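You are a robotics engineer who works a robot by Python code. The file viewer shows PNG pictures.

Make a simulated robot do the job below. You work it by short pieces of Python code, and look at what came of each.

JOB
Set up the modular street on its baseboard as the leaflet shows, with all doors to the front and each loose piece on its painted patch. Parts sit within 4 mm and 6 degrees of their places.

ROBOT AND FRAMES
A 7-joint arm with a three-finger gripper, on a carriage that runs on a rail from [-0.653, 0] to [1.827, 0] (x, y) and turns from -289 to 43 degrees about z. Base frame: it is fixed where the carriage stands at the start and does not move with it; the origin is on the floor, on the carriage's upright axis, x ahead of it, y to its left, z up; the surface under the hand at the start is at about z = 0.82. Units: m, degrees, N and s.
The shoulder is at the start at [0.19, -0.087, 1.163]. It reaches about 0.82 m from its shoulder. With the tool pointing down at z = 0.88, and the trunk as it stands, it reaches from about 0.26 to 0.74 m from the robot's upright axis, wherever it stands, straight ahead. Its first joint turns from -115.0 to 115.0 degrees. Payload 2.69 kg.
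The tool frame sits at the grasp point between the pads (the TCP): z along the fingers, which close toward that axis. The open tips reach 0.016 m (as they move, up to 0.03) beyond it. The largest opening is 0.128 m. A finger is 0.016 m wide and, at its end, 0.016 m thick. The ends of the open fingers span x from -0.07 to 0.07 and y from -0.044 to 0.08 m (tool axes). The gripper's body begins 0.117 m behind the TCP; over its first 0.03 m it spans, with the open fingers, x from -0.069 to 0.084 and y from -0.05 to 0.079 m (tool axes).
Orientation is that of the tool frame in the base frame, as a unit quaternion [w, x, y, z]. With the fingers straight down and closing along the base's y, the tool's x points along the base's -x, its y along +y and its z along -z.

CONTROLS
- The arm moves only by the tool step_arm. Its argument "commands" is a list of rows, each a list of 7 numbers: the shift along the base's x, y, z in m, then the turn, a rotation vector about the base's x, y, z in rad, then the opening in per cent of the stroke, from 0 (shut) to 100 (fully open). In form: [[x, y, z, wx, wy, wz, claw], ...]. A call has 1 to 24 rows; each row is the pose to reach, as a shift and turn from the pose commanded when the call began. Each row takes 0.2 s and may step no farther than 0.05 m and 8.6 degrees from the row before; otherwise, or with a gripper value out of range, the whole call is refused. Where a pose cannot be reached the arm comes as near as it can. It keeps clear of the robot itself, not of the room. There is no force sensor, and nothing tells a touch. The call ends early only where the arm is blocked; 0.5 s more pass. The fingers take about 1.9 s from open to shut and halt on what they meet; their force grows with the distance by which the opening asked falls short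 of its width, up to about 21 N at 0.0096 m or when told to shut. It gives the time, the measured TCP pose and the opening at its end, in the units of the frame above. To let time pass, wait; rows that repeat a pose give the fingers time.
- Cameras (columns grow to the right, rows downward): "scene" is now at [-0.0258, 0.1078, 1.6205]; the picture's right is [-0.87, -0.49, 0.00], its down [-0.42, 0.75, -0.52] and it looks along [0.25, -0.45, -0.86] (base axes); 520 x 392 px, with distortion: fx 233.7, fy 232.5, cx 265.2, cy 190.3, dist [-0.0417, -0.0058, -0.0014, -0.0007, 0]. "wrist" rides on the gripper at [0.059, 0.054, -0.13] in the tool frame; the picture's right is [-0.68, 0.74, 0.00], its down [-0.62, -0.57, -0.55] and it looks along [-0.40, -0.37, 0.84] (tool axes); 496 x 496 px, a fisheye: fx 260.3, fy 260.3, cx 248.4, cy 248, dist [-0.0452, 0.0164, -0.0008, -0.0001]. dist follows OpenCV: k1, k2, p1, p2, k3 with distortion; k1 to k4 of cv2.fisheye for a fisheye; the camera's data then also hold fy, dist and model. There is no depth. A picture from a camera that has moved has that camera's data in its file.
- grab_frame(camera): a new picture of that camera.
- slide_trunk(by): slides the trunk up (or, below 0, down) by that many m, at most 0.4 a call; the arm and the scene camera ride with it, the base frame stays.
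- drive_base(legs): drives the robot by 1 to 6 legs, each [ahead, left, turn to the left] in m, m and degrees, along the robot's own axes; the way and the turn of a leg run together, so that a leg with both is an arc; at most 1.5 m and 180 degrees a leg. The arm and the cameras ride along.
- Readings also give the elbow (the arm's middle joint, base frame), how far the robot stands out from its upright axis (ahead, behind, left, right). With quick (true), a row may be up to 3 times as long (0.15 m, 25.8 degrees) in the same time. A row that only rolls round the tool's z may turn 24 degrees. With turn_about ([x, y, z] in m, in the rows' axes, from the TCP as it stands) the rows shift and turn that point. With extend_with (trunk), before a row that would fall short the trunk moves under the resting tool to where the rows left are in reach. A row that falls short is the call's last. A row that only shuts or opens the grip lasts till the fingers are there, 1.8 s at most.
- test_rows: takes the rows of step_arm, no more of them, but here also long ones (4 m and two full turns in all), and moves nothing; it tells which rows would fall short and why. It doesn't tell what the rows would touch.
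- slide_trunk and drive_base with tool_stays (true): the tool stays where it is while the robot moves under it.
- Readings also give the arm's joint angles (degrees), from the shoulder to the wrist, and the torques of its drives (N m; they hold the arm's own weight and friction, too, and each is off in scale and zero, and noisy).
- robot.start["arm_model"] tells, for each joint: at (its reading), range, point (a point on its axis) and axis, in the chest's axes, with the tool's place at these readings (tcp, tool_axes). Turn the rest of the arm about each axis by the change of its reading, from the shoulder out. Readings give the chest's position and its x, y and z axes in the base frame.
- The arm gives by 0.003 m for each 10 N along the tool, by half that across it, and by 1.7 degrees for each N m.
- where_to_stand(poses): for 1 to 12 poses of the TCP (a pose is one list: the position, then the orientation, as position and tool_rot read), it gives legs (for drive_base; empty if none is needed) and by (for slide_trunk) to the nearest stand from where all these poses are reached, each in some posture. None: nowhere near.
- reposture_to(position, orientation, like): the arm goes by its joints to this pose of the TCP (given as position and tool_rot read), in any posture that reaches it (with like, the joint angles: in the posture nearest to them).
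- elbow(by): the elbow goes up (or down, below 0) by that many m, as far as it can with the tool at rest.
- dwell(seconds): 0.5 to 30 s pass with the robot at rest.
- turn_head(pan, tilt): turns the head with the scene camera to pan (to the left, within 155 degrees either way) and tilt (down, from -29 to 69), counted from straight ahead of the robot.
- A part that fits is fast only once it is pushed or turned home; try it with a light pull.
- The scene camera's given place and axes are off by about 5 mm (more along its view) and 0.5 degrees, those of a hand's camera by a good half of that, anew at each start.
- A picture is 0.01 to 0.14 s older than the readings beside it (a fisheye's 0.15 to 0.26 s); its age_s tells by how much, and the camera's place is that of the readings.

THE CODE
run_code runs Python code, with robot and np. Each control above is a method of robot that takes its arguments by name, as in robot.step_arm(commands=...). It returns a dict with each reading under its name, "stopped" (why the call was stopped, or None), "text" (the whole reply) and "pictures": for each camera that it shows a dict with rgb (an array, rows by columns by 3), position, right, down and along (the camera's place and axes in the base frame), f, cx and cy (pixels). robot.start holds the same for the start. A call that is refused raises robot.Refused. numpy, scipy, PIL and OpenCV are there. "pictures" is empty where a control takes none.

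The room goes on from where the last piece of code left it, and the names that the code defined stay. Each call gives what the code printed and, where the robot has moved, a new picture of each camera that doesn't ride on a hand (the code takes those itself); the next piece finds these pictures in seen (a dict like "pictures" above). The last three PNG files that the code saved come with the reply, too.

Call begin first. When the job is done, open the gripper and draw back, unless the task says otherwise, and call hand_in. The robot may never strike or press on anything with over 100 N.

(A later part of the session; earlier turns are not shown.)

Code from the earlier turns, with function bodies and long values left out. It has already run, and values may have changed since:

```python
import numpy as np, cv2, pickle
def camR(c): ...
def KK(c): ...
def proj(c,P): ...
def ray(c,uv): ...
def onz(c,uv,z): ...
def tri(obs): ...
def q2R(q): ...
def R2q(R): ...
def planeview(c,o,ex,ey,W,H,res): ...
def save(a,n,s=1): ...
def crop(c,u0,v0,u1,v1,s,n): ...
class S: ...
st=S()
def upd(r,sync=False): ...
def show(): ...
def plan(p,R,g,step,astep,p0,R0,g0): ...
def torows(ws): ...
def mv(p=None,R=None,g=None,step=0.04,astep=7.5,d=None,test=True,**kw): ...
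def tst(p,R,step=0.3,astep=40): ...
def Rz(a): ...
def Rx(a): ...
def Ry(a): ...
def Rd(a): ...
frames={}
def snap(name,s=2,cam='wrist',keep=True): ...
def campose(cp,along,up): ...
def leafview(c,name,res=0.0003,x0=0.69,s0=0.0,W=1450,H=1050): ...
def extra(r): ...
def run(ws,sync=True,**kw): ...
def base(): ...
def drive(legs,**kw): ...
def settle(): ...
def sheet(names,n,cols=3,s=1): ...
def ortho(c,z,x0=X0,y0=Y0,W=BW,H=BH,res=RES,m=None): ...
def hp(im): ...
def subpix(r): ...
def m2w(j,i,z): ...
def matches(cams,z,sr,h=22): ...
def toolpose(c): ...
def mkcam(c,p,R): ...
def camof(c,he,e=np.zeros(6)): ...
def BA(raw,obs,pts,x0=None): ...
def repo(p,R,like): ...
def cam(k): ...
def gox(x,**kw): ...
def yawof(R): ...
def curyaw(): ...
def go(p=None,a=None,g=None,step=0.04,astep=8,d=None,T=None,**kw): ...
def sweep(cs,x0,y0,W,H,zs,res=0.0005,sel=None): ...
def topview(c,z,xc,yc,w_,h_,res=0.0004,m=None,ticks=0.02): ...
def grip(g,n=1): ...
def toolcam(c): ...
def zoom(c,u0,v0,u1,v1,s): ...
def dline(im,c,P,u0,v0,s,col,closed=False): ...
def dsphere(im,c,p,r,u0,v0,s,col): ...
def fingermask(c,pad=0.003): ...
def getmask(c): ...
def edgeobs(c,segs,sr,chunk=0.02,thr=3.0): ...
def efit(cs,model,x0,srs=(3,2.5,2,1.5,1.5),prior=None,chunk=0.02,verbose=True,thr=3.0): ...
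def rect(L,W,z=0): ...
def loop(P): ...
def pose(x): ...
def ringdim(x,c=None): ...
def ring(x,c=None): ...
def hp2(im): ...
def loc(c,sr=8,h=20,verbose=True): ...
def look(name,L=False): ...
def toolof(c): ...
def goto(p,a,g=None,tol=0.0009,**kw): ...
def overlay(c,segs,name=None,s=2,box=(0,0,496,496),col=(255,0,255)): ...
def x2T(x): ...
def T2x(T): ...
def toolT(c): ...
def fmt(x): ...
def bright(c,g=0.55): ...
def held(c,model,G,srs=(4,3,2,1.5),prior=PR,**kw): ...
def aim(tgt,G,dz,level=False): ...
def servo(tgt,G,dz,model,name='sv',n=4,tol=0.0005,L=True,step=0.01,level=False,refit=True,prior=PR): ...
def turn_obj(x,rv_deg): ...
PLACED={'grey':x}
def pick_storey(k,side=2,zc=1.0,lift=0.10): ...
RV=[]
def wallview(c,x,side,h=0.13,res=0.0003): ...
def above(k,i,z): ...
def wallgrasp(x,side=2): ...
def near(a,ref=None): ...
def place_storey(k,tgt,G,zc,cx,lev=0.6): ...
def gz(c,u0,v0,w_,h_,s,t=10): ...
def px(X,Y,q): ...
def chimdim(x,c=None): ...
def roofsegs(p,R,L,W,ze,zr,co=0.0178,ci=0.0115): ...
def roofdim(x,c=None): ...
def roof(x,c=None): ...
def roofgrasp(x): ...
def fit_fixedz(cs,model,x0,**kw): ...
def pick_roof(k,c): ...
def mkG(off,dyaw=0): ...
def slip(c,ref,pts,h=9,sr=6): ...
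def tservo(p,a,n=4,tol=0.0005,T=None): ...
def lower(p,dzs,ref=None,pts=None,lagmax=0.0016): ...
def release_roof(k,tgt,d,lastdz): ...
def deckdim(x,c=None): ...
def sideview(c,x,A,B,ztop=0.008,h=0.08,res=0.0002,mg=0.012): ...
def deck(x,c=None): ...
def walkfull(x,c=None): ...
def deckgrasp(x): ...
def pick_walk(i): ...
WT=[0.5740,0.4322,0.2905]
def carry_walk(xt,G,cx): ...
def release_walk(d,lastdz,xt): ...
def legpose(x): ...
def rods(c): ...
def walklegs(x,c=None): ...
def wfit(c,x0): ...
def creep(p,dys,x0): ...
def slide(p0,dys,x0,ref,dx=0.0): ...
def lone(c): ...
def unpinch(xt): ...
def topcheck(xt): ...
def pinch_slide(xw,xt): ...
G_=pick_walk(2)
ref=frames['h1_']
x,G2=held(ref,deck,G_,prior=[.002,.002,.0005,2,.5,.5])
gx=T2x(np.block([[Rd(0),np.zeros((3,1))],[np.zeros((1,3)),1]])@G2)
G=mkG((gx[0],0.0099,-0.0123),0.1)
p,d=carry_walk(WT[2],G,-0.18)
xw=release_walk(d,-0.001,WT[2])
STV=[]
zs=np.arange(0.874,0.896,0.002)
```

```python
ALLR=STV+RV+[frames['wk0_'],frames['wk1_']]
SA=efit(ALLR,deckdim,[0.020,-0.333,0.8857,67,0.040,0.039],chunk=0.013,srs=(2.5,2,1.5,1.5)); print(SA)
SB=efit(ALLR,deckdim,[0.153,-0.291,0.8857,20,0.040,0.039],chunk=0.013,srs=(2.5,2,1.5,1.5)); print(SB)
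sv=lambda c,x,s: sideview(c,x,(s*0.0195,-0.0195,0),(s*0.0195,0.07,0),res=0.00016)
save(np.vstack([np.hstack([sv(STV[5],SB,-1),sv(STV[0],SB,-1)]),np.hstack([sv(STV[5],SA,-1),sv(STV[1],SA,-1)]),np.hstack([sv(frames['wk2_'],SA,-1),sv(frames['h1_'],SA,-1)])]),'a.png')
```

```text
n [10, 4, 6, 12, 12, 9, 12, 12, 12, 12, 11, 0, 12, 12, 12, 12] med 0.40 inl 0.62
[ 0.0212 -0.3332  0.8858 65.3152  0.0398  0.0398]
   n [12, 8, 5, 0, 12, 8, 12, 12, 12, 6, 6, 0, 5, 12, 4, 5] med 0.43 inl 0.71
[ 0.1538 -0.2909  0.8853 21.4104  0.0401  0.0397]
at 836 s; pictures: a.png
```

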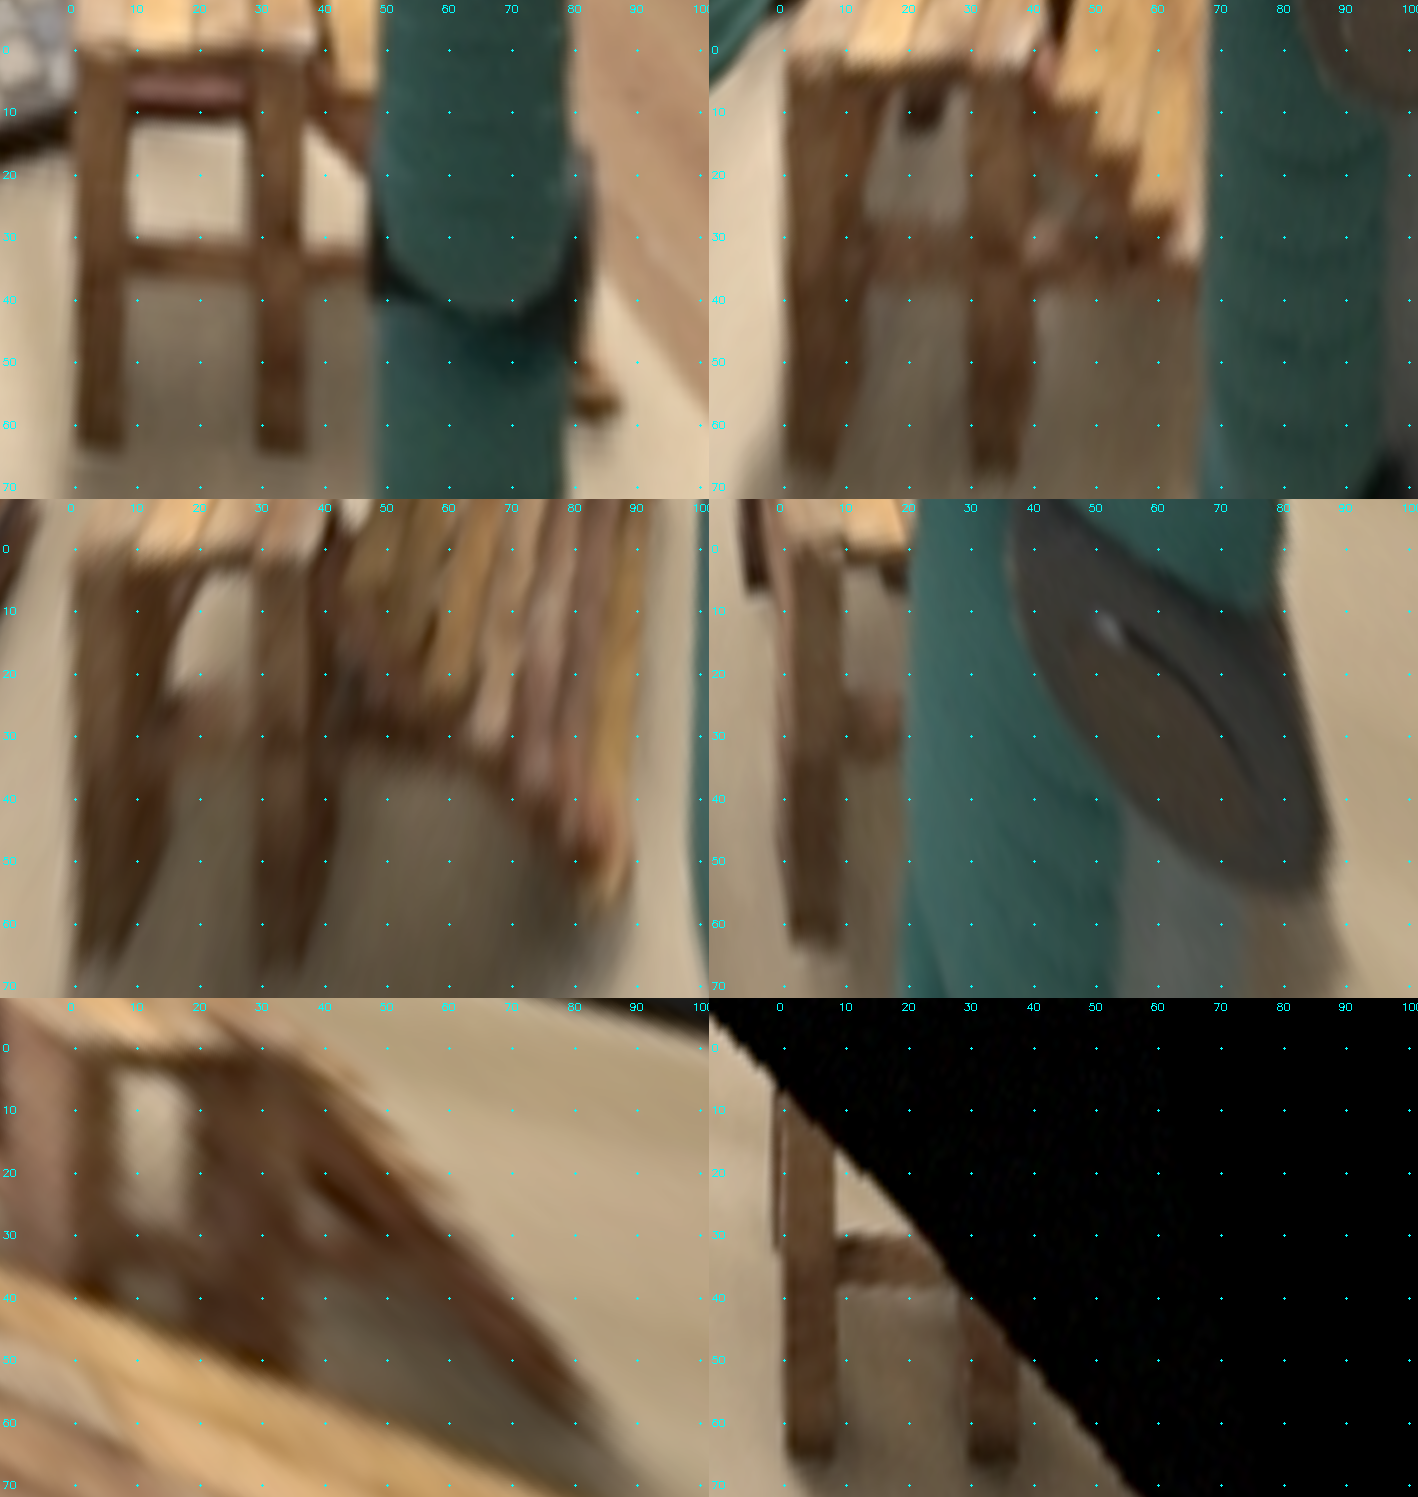

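```python
def landing(x,c=None):
    p,R=pose(x); return loop(rect(0.040,0.0397)@R.T+p)
def stairfull(x,c=None):
    p,R=pose(x); S=loop(rect(0.040,0.0397))+loop(rect(0.040,0.0885,-0.0645)+[0,0.0246,0])
    return [(R@a+p,R@b+p) for a,b in S]
def stairgrasp(x):
    p,R=pose(x[:4]); return p+R@[0,0.0135+0.01615,0.002],x[3]
def gxof(G): return T2x(np.block([[Rd(0),np.zeros((3,1))],[np.zeros((1,3)),1]])@G)
def pick_stair(x0):
    x0=np.r_[x0[:2],0.8857,x0[3]]; gp,ga=stairgrasp(x0)
    go((st.p[0],st.p[1],max(st.p[2],0.97))); go(np.r_[gp[:2],st.p[2]],ga,48); c=goto(gp+[0,0,0.045],ga)
    x=fit_fixedz([c],landing,x0,chunk=0.01); print(fmt(x),fmt(x0)); assert np.abs(x[:2]-x0[:2]).max()<0.003
    x=(x+x0)/2; x[3]=0.25*x[3]*2+0.5*x0[3]; gp,ga=stairgrasp(x); c=goto(gp,ga,step=0.01); show(); cb=c
    print('before',fmt(fit_fixedz([c],landing,x,chunk=0.01)))
    grip(41); gap=grip(30,2); print('gap',gap); assert 0.043<gap<0.053
    c=look('h0'); x1=fit_fixedz([c],landing,x,chunk=0.01); G=np.linalg.inv(toolT(c))@x2T(x1); print('gripped',fmt(x1),fmt(gxof(G)))
    go(d=(0,0,0.010),step=0.005); c=look('h1'); print(st.r['finger_gap'])
    save(np.hstack([overlay(cb,stairfull(x),None,4,(140,110,370,350),(0,255,255)),overlay(c,stairfull(T2x(toolT(c)@G)),None,4,(140,110,370,350),(0,255,255))]),'a.png')
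    return G
G=pick_stair(SA)
```

```text
n [10] med 0.12 inl 0.80
[21.4 -334.1 885.7 | yaw 66.80] [21.2 -333.2 885.7 | yaw 65.32]
t 843.5 p [-0.0067 -0.3223  0.8887] cmd-meas mm [ 1.   0.9 -1. ] rot [0.3 0.2 0.3] gap 0.0608 q [-14.1, -60.2, 44.1, 104.3, -9.7, 36.4, -91.0] stop None
   n [8] med 0.29 inl 0.88
before [21.1 -334.2 885.7 | yaw 67.34]
gap 0.0479
   n [6] med 0.19 inl 0.83
gripped [20.7 -334.6 885.7 | yaw 68.02] [-0.7 -29.8 -2.8 | yaw 2.56 tilt 0.36 -0.14]
0.0479
at 852 s; pictures: scene, a.png
```

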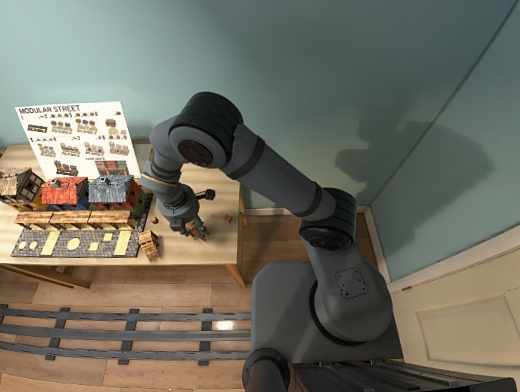

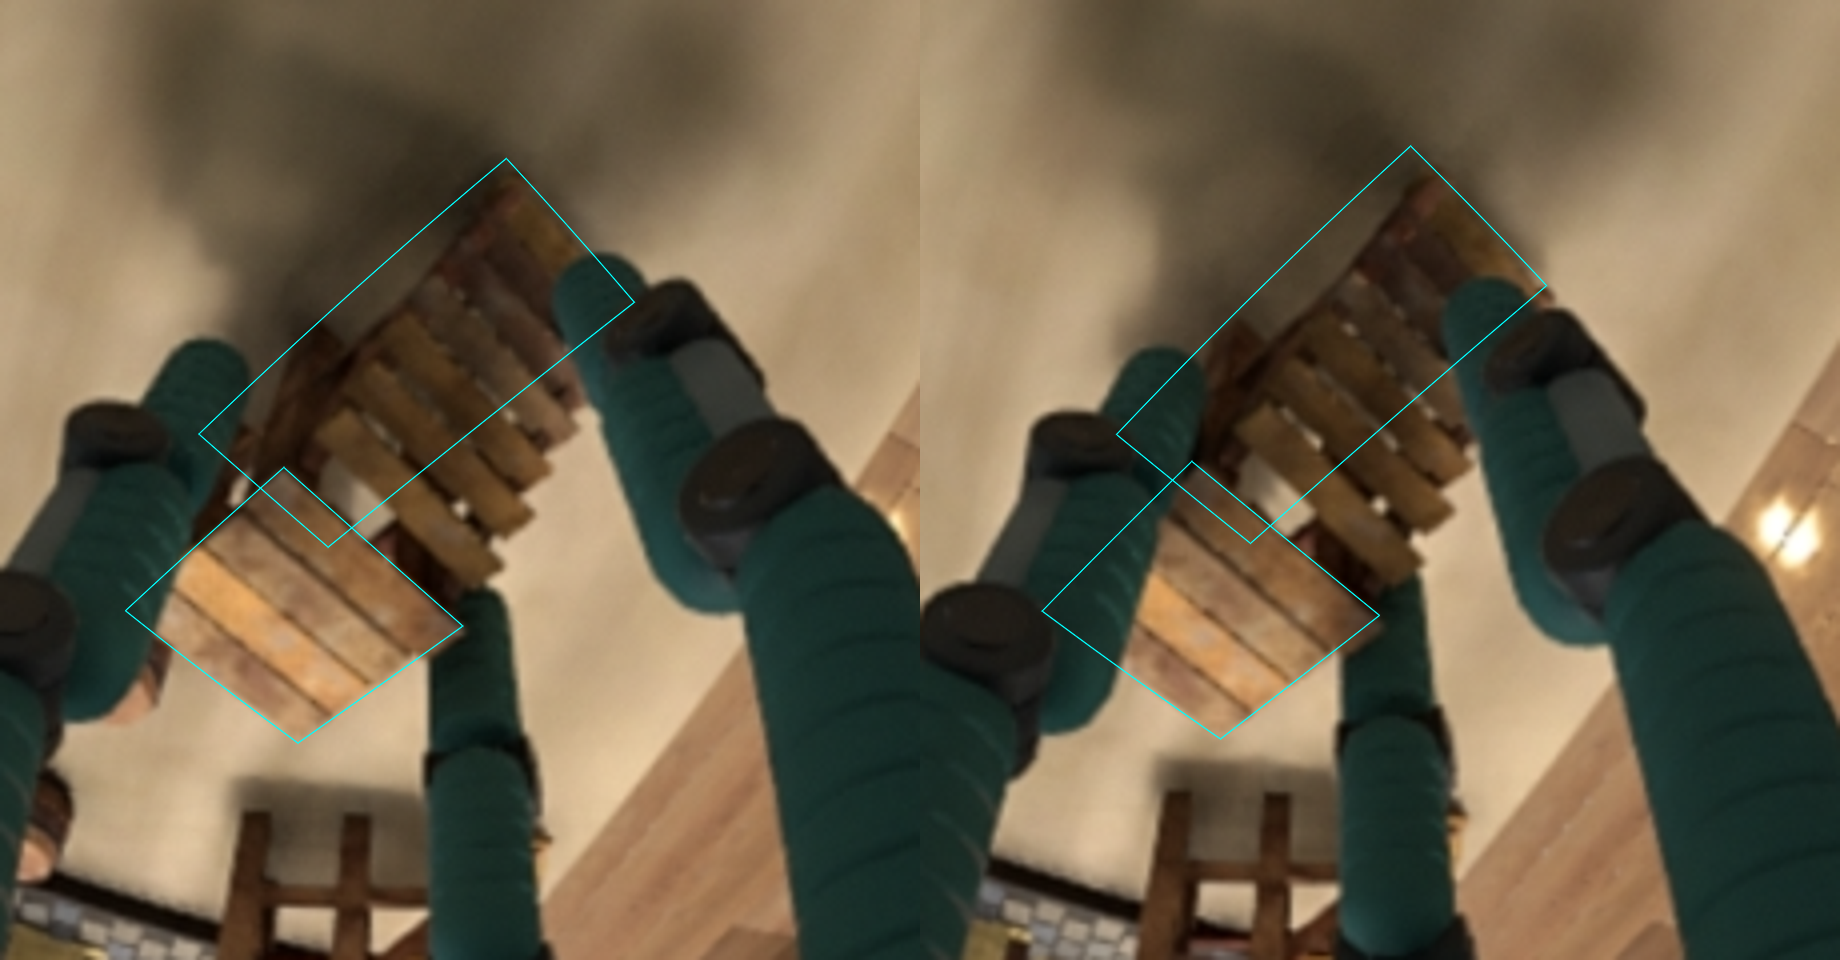

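```python
def via(c,x,y,z=0.886): return (c,proj(c,[x,y,z])[0])
tl,e1=tri([via(STV[0],-0.039,-0.3122),via(STV[3],-0.038,-0.2975)]); tr,e2=tri([via(STV[0],-0.0292,-0.2865),via(STV[3],-0.027,-0.273)])
print(tl,tr,e1,e2); m=(tl+tr)/2-SA[:3]; print('axis',np.degrees(np.arctan2(m[1],m[0]))-90,np.hypot(*m[:2]),np.linalg.norm(tl-tr))
def slopeview(c,x,res=0.00016):
    p,R=pose(x[:4]); A=np.array([0,0.0198,0]);B=np.array([0,0.069,-0.058]); e=(B-A)/np.linalg.norm(B-A)
    a=planeview(bright(c,.75),p+R@[0.03,-0.025,0],R@[-1,0,0],R@[0,1,0],int(0.06/res),int(0.0448/res),res)
    b=planeview(bright(c,.75),p+R@(A+[0.03,0,0]),R@[-1,0,0],R@(e/e[1]),int(0.06/res),int(0.058/res),res)
    im=np.vstack([a,b]).copy()
    for xx in (0.01,0.03,0.05): cv2.line(im,(int(xx/res),0),(int(xx/res),im.shape[0]),(0,255,255),1)
    for yy in (0.0052,0.0937): cv2.line(im,(0,int(yy/res)),(im.shape[1],int(yy/res)),(0,255,255),1)
    return im
save(np.vstack([np.hstack([slopeview(c,SA) for c in (STV[0],STV[3],STV[5],RV[1],RV[7])]),np.hstack([slopeview(c,SB) for c in (STV[4],STV[2],STV[3],RV[0],frames['wk0_'])])]),'a.png')
```

```text
[-0.0503 -0.3242  0.817 ] [-0.0352 -0.2889  0.8251] [array([0.2, 0.4]), array([-0.5, -0.1])] [array([0.6, 1.1]), array([-1.3, -0.2])]
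axis 67.38898332762022 0.06934048677868837 0.039187447367072734
at 852 s; pictures: a.png
```

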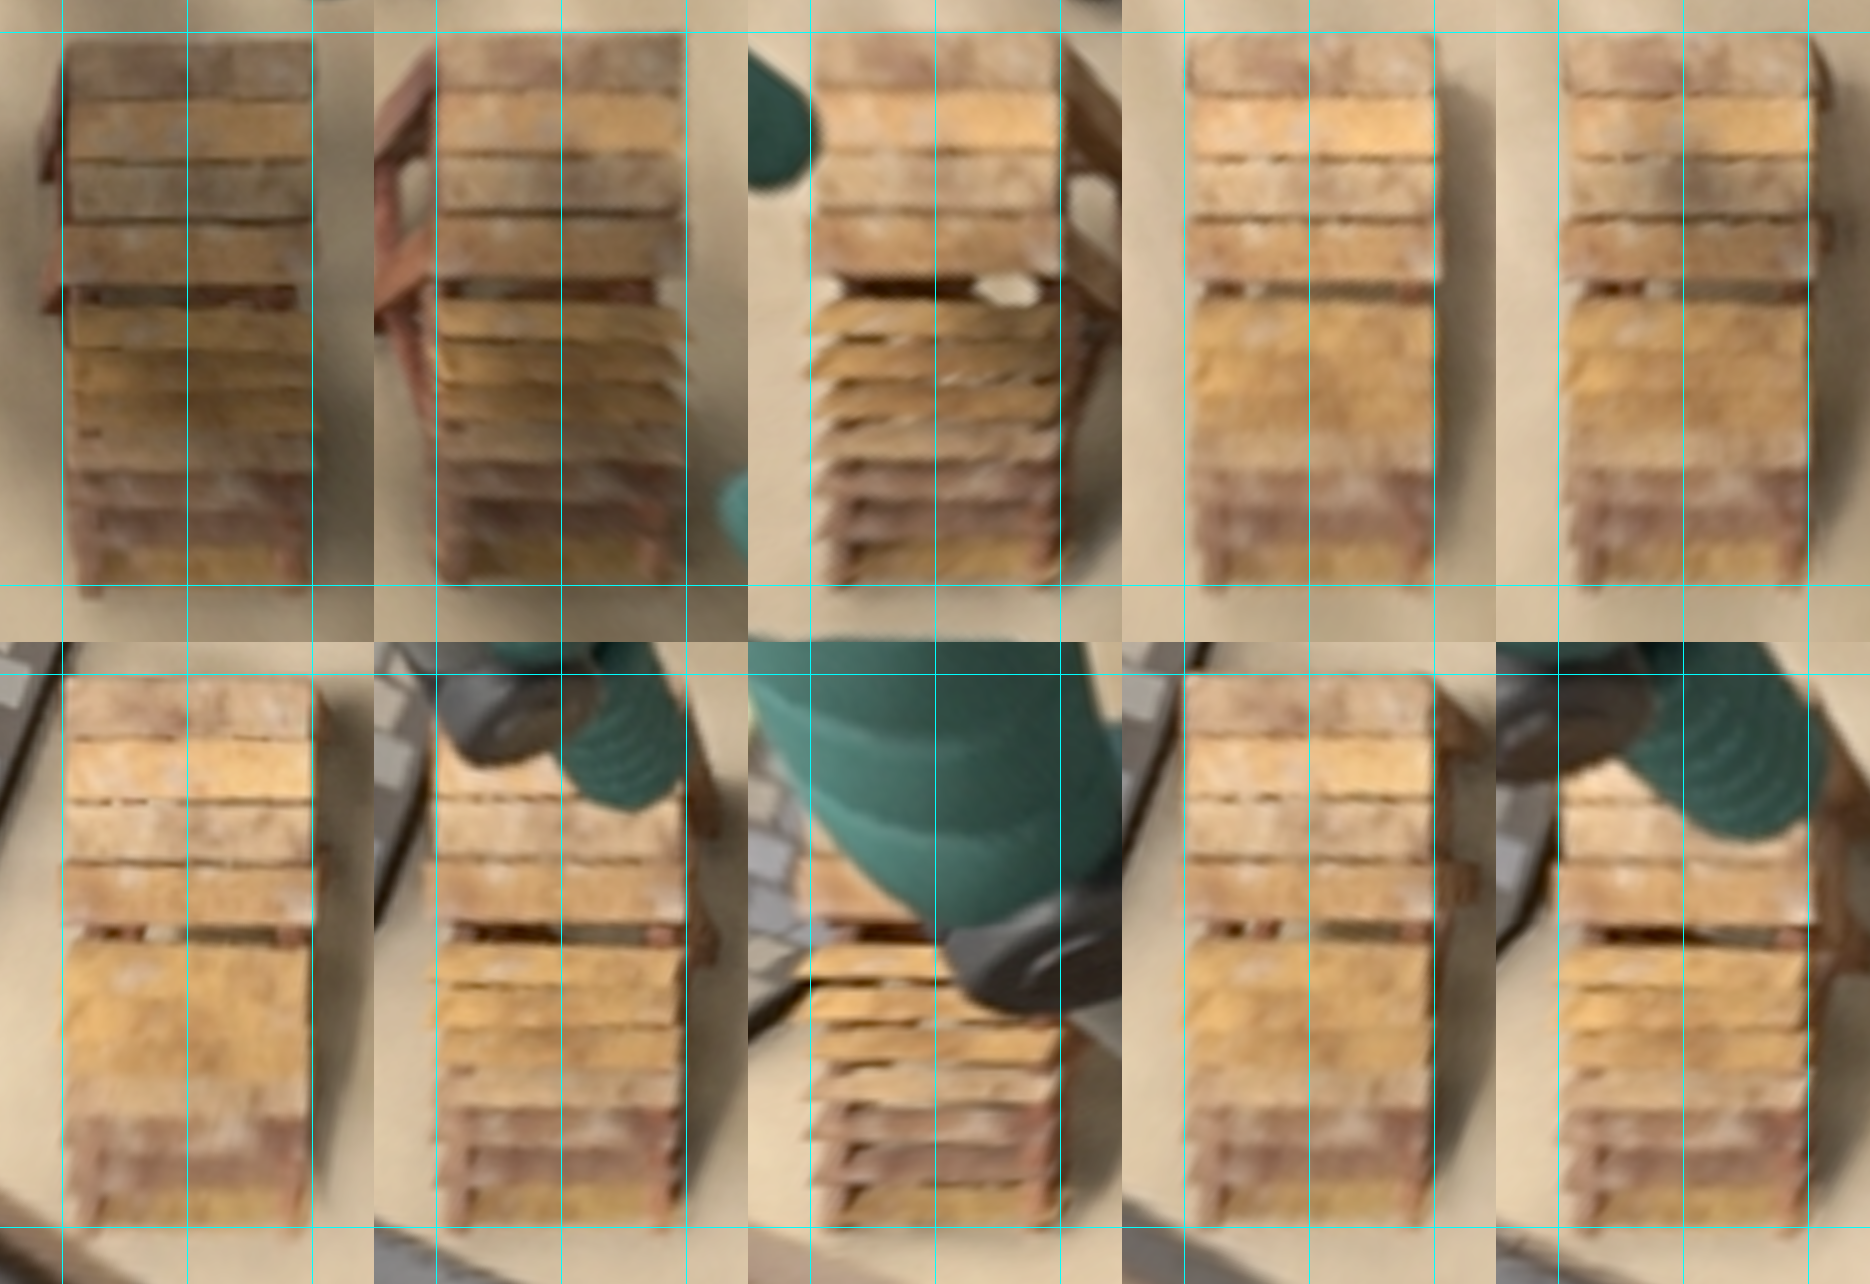

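```python
SP=[(215,272),(232,262),(245,225),(255,205),(265,180)]
ref=frames['h1_']; print(slip(ref,frames['h0_'],SP,h=7).tolist())
def carry_stair(xt,G,cx):
    go(d=(0,0,0.10),step=0.025); go((st.p[0],-0.28,1.0),0,step=0.025)
    tgt=np.array([xt,-0.3166,0.8975,0]); p,R=aim(tgt,G,0); a=near(yawof(R))
    go((base()[0]+0.44,-0.277,1.0),a,step=0.025); gox(cx)
    go(np.r_[p[:2],1.0]+[0,0.01,0],a,step=0.025); go(p+[0,0.01,0.012],a,step=0.015); show()
    c=tservo(p+[0,0.004,0.006],a,n=3); s_=slip(c,ref,SP,h=7); print(s_.tolist())
    overlay(c,stairfull(T2x(toolT(c)@G)),'a.png',4,(120,90,390,370),(0,255,255))
    return p,a
G=mkG((0,-0.0296,-0.0028),0.2)
p,a=carry_stair(0.5272,G,0.08)
```

```text
[[-0.1, 0.0], [0.0, -0.0], [1.0, 0.8], [0.1, -0.2], [0.2, -0.1]]
base [0.0837, 0.0004, -90.3] None
t 877.6 p [ 0.5291 -0.2753  0.9125] cmd-meas mm [-1.8 -1.7 -0.2] rot [-0.  -0.1 -0.2] gap 0.0479 q [-24.4, -55.1, 42.1, 100.5, -11.4, 43.7, -22.3] stop None
  err [ 0.1 -6.  -6.9] [ 0.03 -0.16 -0.27]
  err [ 0.2  0.4 -1. ] [-0.02 -0.2   0.23]
[[-1.8, -1.2], [-1.3, -0.8], [-0.9, -0.3], [-0.3, -0.9], [-1.3, -0.6]]
at 881 s; pictures: scene, a.png
```

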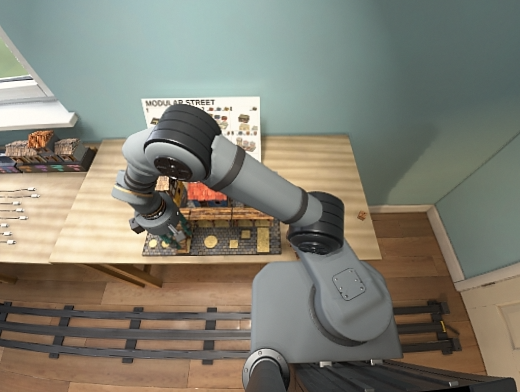

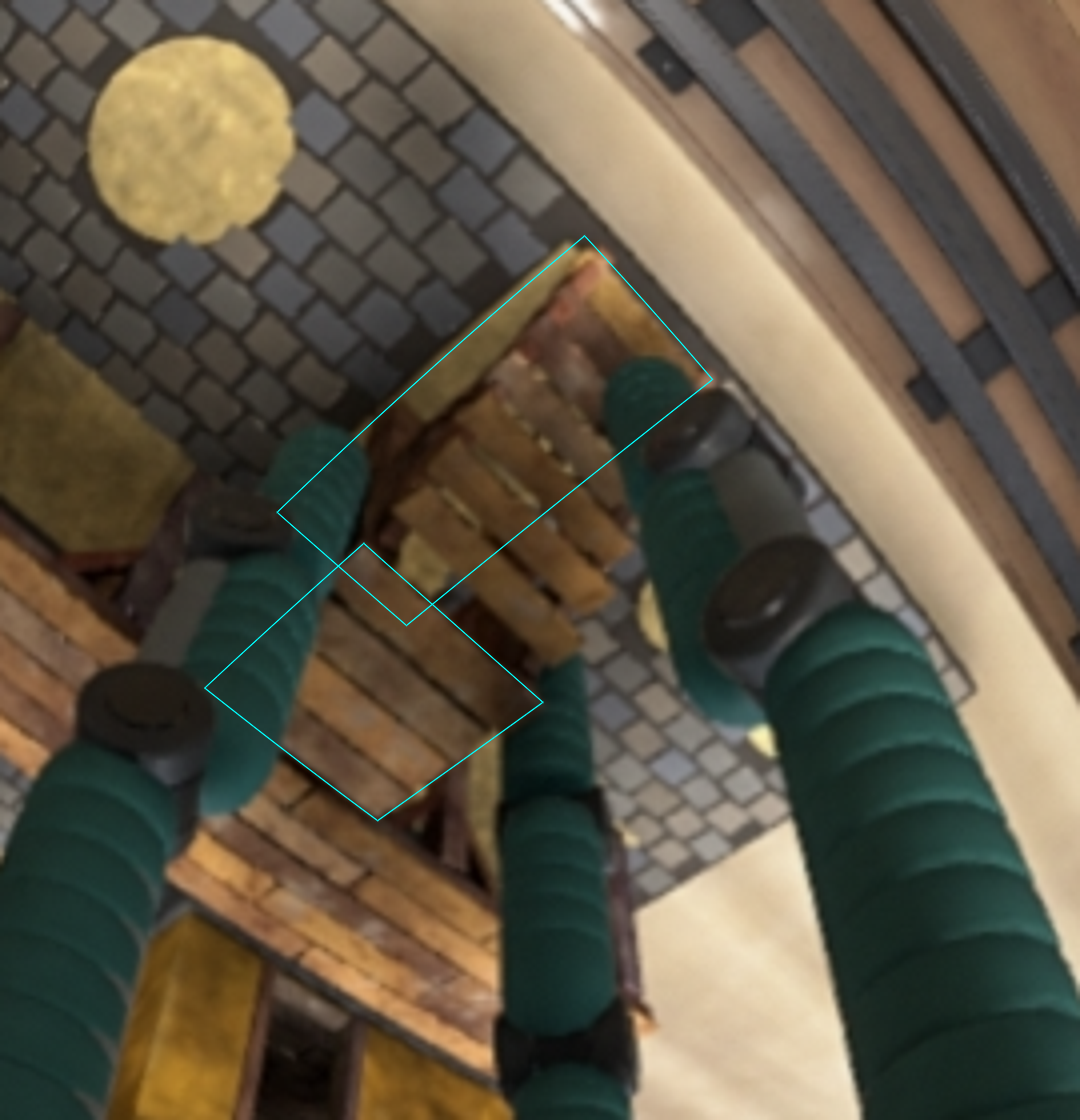

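```python
def finish_stair(p,xt):
    d=lower(p,[0.004,0.002,0.0005,-0.001,-0.0025],ref,SP,lagmax=0.0012)
    mv(d=(0,0,max(0,(toolof(frames['sv_'])[0][2]-st.p[2])*0+0.0008))); grip(41); grip(48,2); mv(d=(0,0,0.05),step=0.01)
    go((xt+0.05,-0.26,0.99),60,70); c1=look('v1',True)
    go((xt+0.0,-0.31,1.0),-40); c2=look('v2',True)
    xt_=np.array([xt,-0.3166,0.8978,0]); x=fit_fixedz([c1,c2],landing,xt_,chunk=0.01); print('final',fmt(x))
    save(np.hstack([slopeview(c1,xt_),slopeview(c2,xt_),overlay(c1,stairfull(xt_),None,3,(130,40,370,254),(0,255,255))[:642]]),'a.png')
    return x
PLACED['sA']=finish_stair(p+[0.0004,0,0],0.5272)
```

```text
dz 4.0 at [0.5 0.9 3.5] lag -0.5 gap 0.0479 [[-2.7, -2.2], [-1.2, -0.7], [-0.8, -0.2], [-0.9, -0.8], [-1.9, -0.7]]
  dz 2.0 at [-0.6  0.8  1.5] lag -0.5 gap 0.0479 [[-2.8, -2.1], [-1.3, -0.7], [0.1, 0.6], [-0.7, -1.1], [-1.9, -0.8]]
  dz 0.5 at [-0.2  0.3  0.4] lag -0.1 gap 0.0479 [[-2.8, -2.1], [-1.3, -0.7], [0.2, 0.7], [-1.0, -1.0], [-1.9, -1.0]]
  dz -1.0 at [-0.1  0.3  0.1] lag 1.1 gap 0.0479 [[-2.8, -2.1], [-1.2, -0.7], [0.3, 0.6], [-1.2, -1.2], [-2.0, -0.8]]
  dz -2.5 at [-0.   0.3  0.1] lag 2.6 gap 0.0479 [[-2.8, -2.1], [-1.2, -0.7], [0.3, 0.6], [-1.9, -1.7], [-2.0, -0.8]]
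   loc n 52 med 0.06 d mm [-0.   0.9  0.3] deg [-0.11  0.    0.04]
   loc n 87 med 0.05 d mm [0.4 0.2 0.3] deg [ 0.01  0.04 -0.04]
   n [15, 16] med 0.24 inl 0.87
final [527.0 -315.9 897.8 | yaw 0.00]
at 903 s; pictures: scene, a.png
```

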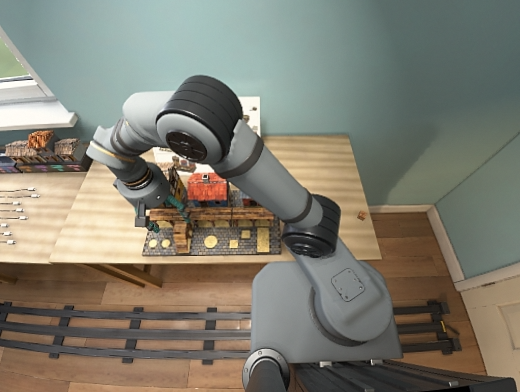

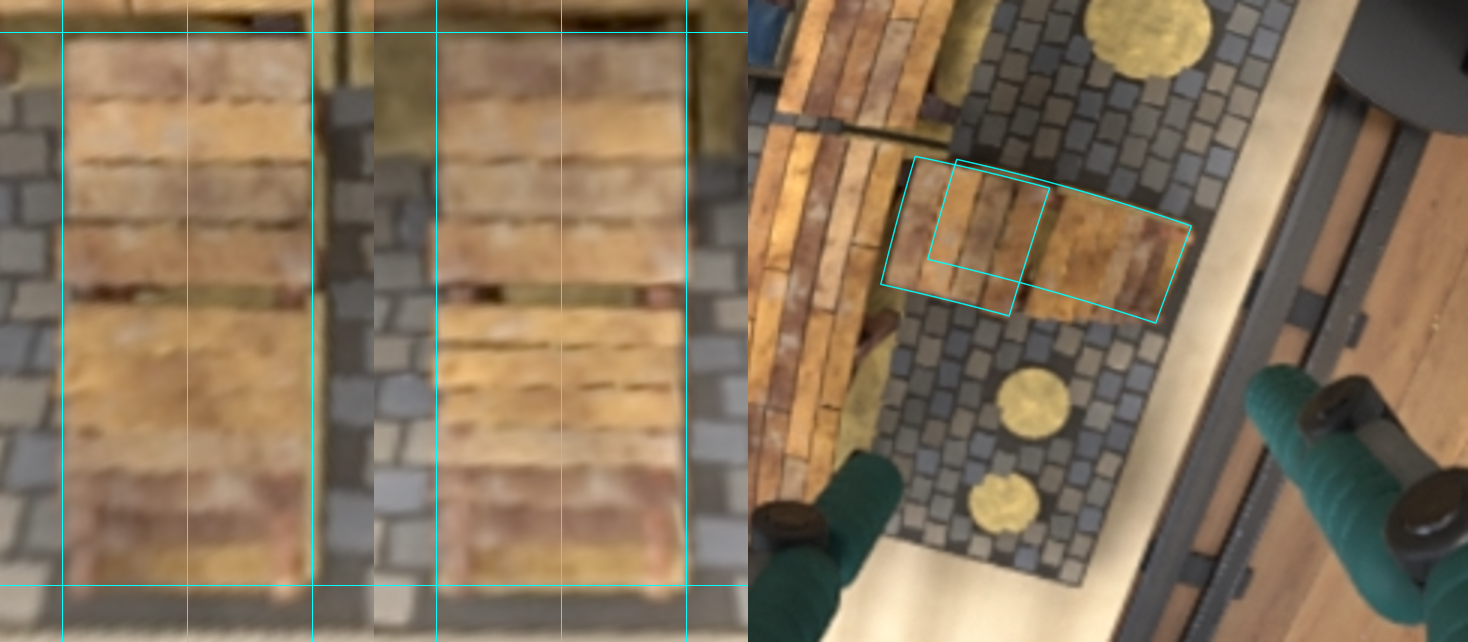

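```python
go((0.50,-0.28,1.02),20,48); gox(-0.30)
def pick_stair(x0):
    x0=np.r_[x0[:2],0.8857,x0[3]]; gp,ga=stairgrasp(x0)
    go((st.p[0],st.p[1],max(st.p[2],0.97))); go(np.r_[gp[:2],st.p[2]],ga,48); c=goto(gp+[0,0,0.045],ga)
    x=fit_fixedz([c],landing,x0,chunk=0.01); print(fmt(x),fmt(x0)); assert np.abs(x[:2]-x0[:2]).max()<0.003
    x=(x+x0)/2; x[3]=x0[3]; gp,ga=stairgrasp(x); c=goto(gp,ga,step=0.01); show(); cb=c
    print('before',fmt(fit_fixedz([c],landing,x,chunk=0.01)))
    grip(41); gap=grip(30,2); print('gap',gap); assert 0.043<gap<0.053
    c=look('h0'); x1=fit_fixedz([c],landing,x,chunk=0.01); x1[3]=x0[3]; G=np.linalg.inv(toolT(c))@x2T(x1); print('gripped',fmt(x1),fmt(gxof(G)))
    go(d=(0,0,0.010),step=0.005); c=look('h1'); print(st.r['finger_gap'])
    save(np.hstack([overlay(cb,stairfull(x),None,4,(140,110,370,350),(0,255,255)),overlay(c,stairfull(T2x(toolT(c)@G)),None,4,(140,110,370,350),(0,255,255))]),'b.png')
    return G
G_=pick_stair(SB); ref=frames['h1_']; gx=gxof(G_)
G=mkG((-0.0002,-0.0294,-0.0028),float(np.clip(gx[3],-1,1)))
p,a=carry_stair(0.2574,G,-0.2)
```

```text
base [-0.309, 0.0017, -90.4] None
   n [11] med 0.07 inl 0.82
[154.4 -290.9 885.7 | yaw 22.30] [153.8 -290.9 885.7 | yaw 21.41]
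t 914.5 p [ 0.143  -0.2636  0.8874] cmd-meas mm [0.3 0.3 0.3] rot [-0.   0.1  0.2] gap 0.0612 q [-25.7, -55.5, 45.9, 100.2, -10.1, 39.3, -40.4] stop None
   n [8] med 0.14 inl 0.88
before [153.1 -291.7 885.7 | yaw 18.90]
gap 0.0479
   n [5] med 0.18 inl 1.00
gripped [153.5 -291.3 885.7 | yaw 21.41] [-0.7 -28.6 -1.4 | yaw 0.15 tilt 0.04 -0.02]
0.0479
base [-0.1993, 0.0018, -90.1] None
t 933.7 p [ 0.257  -0.2763  0.9125] cmd-meas mm [ 0.7 -0.9 -0.2] rot [-0.1 -0.1  0.1] gap 0.0479 q [-27.7, -51.3, 43.2, 98.2, -11.5, 45.0, -23.0] stop None
  err [-0.7 -6.5 -5.2] [-0.1  -0.05  0.06]
  err [ 0.7  1.  -0.9] [-0.09 -0.09  0.04]
  err [-0.3  0.1  0.2] [-0.06 -0.11  0.04]
[[0.6, 1.2], [0.2, -0.1], [-0.3, 1.1], [-0.5, -0.5], [-0.0, 0.7]]
at 940 s; pictures: scene, b.png, a.png
```

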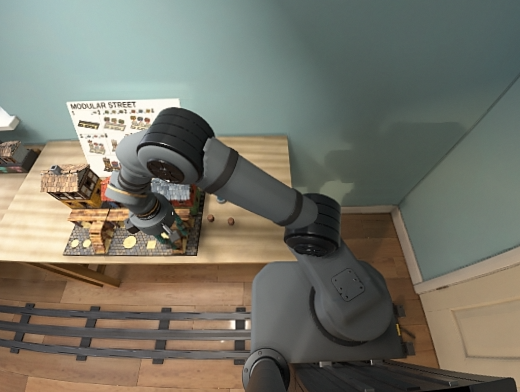

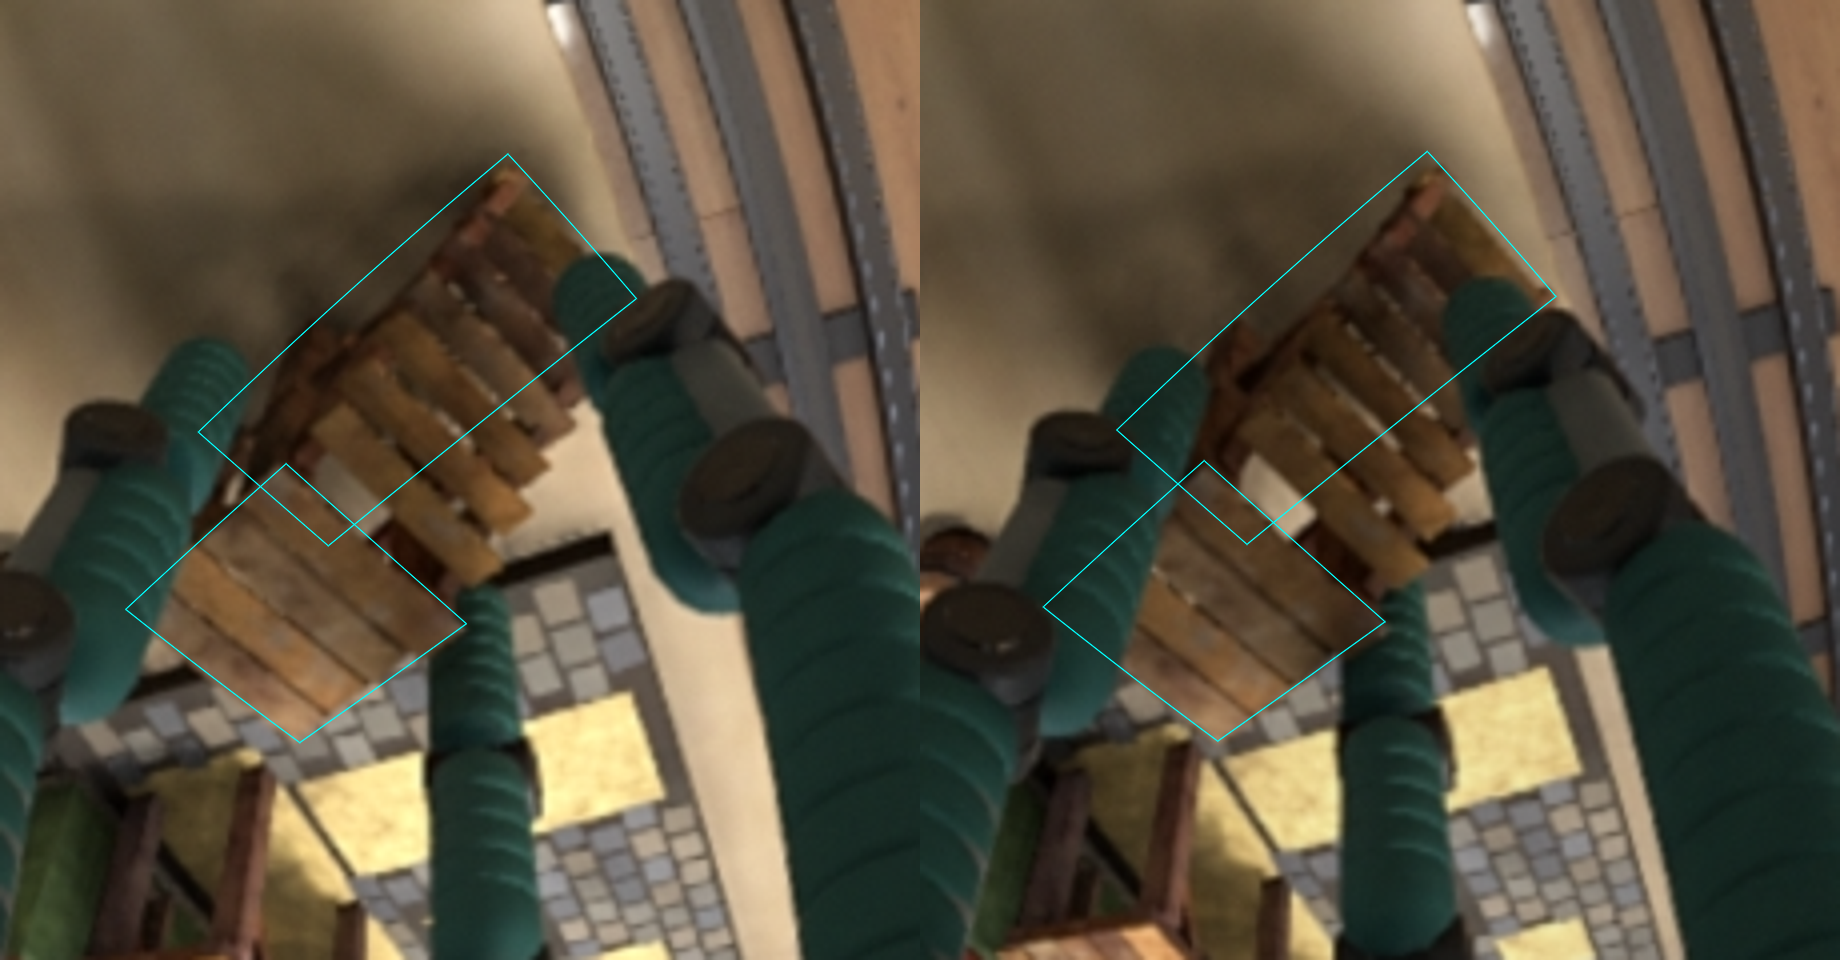

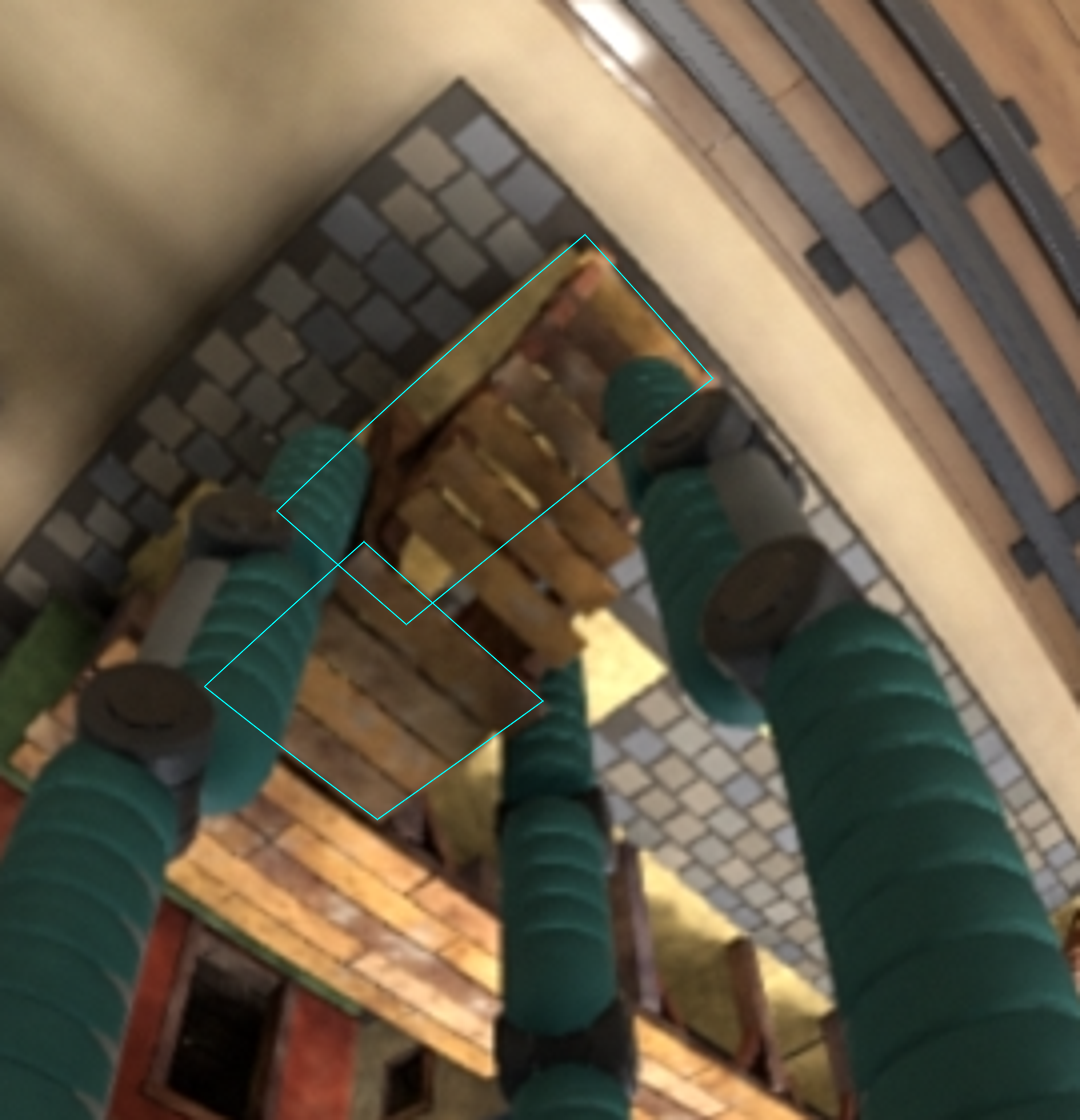

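```python
PLACED['sB']=finish_stair(p+[0,-0.0003,0],0.2574)
zs=np.arange(0.834,0.858,0.002)
for nm,(a_,b_) in dict(well=(0.135,-0.470),b1=(0.082,-0.362),b2=(0.157,-0.372),c1=(-0.098,-0.377)).items():
    cs=[c for c in ALLR if np.hypot(*(c['position'][:2]-[a_,b_]))<0.2]
    o=sweep(cs,a_+0.022,b_-0.022,88,88,zs); print(nm,len(cs),zs[o.argmax()],o.round(2))
save(np.hstack([topview(STV[4],0.846,0.11,-0.42,0.16,0.18,0.00025,ticks=0.01),topview(STV[5],0.846,-0.09,-0.38,0.08,0.18,0.00025,ticks=0.01),topview(frames['wk2_'],0.846,0.27,-0.54,0.10,0.18,0.00025,ticks=0.01)]),'b.png')
```

```text
dz 4.0 at [-1.3  2.2  4.4] lag 0.4 gap 0.0479 [[0.9, 1.0], [0.3, -0.2], [-0.9, -0.0], [0.3, 0.0], [-0.0, 0.5]]
  dz 2.0 at [-0.   0.8  1.7] lag -0.3 gap 0.0479 [[0.8, 1.0], [0.3, -0.1], [-1.0, -0.1], [0.3, -0.0], [-0.7, 0.2]]
  dz 0.5 at [ 0.1 -0.2  0.6] lag 0.1 gap 0.0479 [[0.8, 1.0], [0.3, -0.2], [-1.0, -0.0], [0.2, 0.0], [-0.7, 0.1]]
  dz -1.0 at [ 0.  -0.1 -1. ] lag -0.0 gap 0.0479 [[0.6, 1.1], [0.2, -0.1], [-5.5, -3.5], [1.0, 0.9], [-0.2, 0.7]]
  dz -2.5 at [ 0.   0.  -1.3] lag 1.2 gap 0.0479 [[0.7, 1.0], [0.2, -0.1], [-0.0, 0.9], [1.0, 0.9], [-0.2, 0.6]]
   loc n 59 med 0.05 d mm [ 0.4  0.  -0.2] deg [ 0.02 -0.02  0.03]
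   loc n 48 med 0.04 d mm [ 1.7  0.2 -0. ] deg [0.01 0.11 0.01]
   n [16, 15] med 0.42 inl 0.68
final [256.8 -316.1 897.8 | yaw 0.63]
well 9 0.834 [0.24 0.23 0.21 0.2  0.2  0.2  0.2  0.19 0.17 0.14 0.12 0.1  0.08]
b1 15 0.838 [0.38 0.39 0.39 0.38 0.34 0.28 0.22 0.17 0.11 0.07 0.05 0.03 0.02]
b2 13 0.838 [0.38 0.38 0.38 0.37 0.34 0.28 0.26 0.21 0.17 0.14 0.11 0.07 0.04]
c1 9 0.844 [ 0.25  0.27  0.27  0.29  0.35  0.41  0.36  0.23  0.13  0.07  0.03 -0.   -0.01]
at 960 s; pictures: scene, a.png, b.png
```

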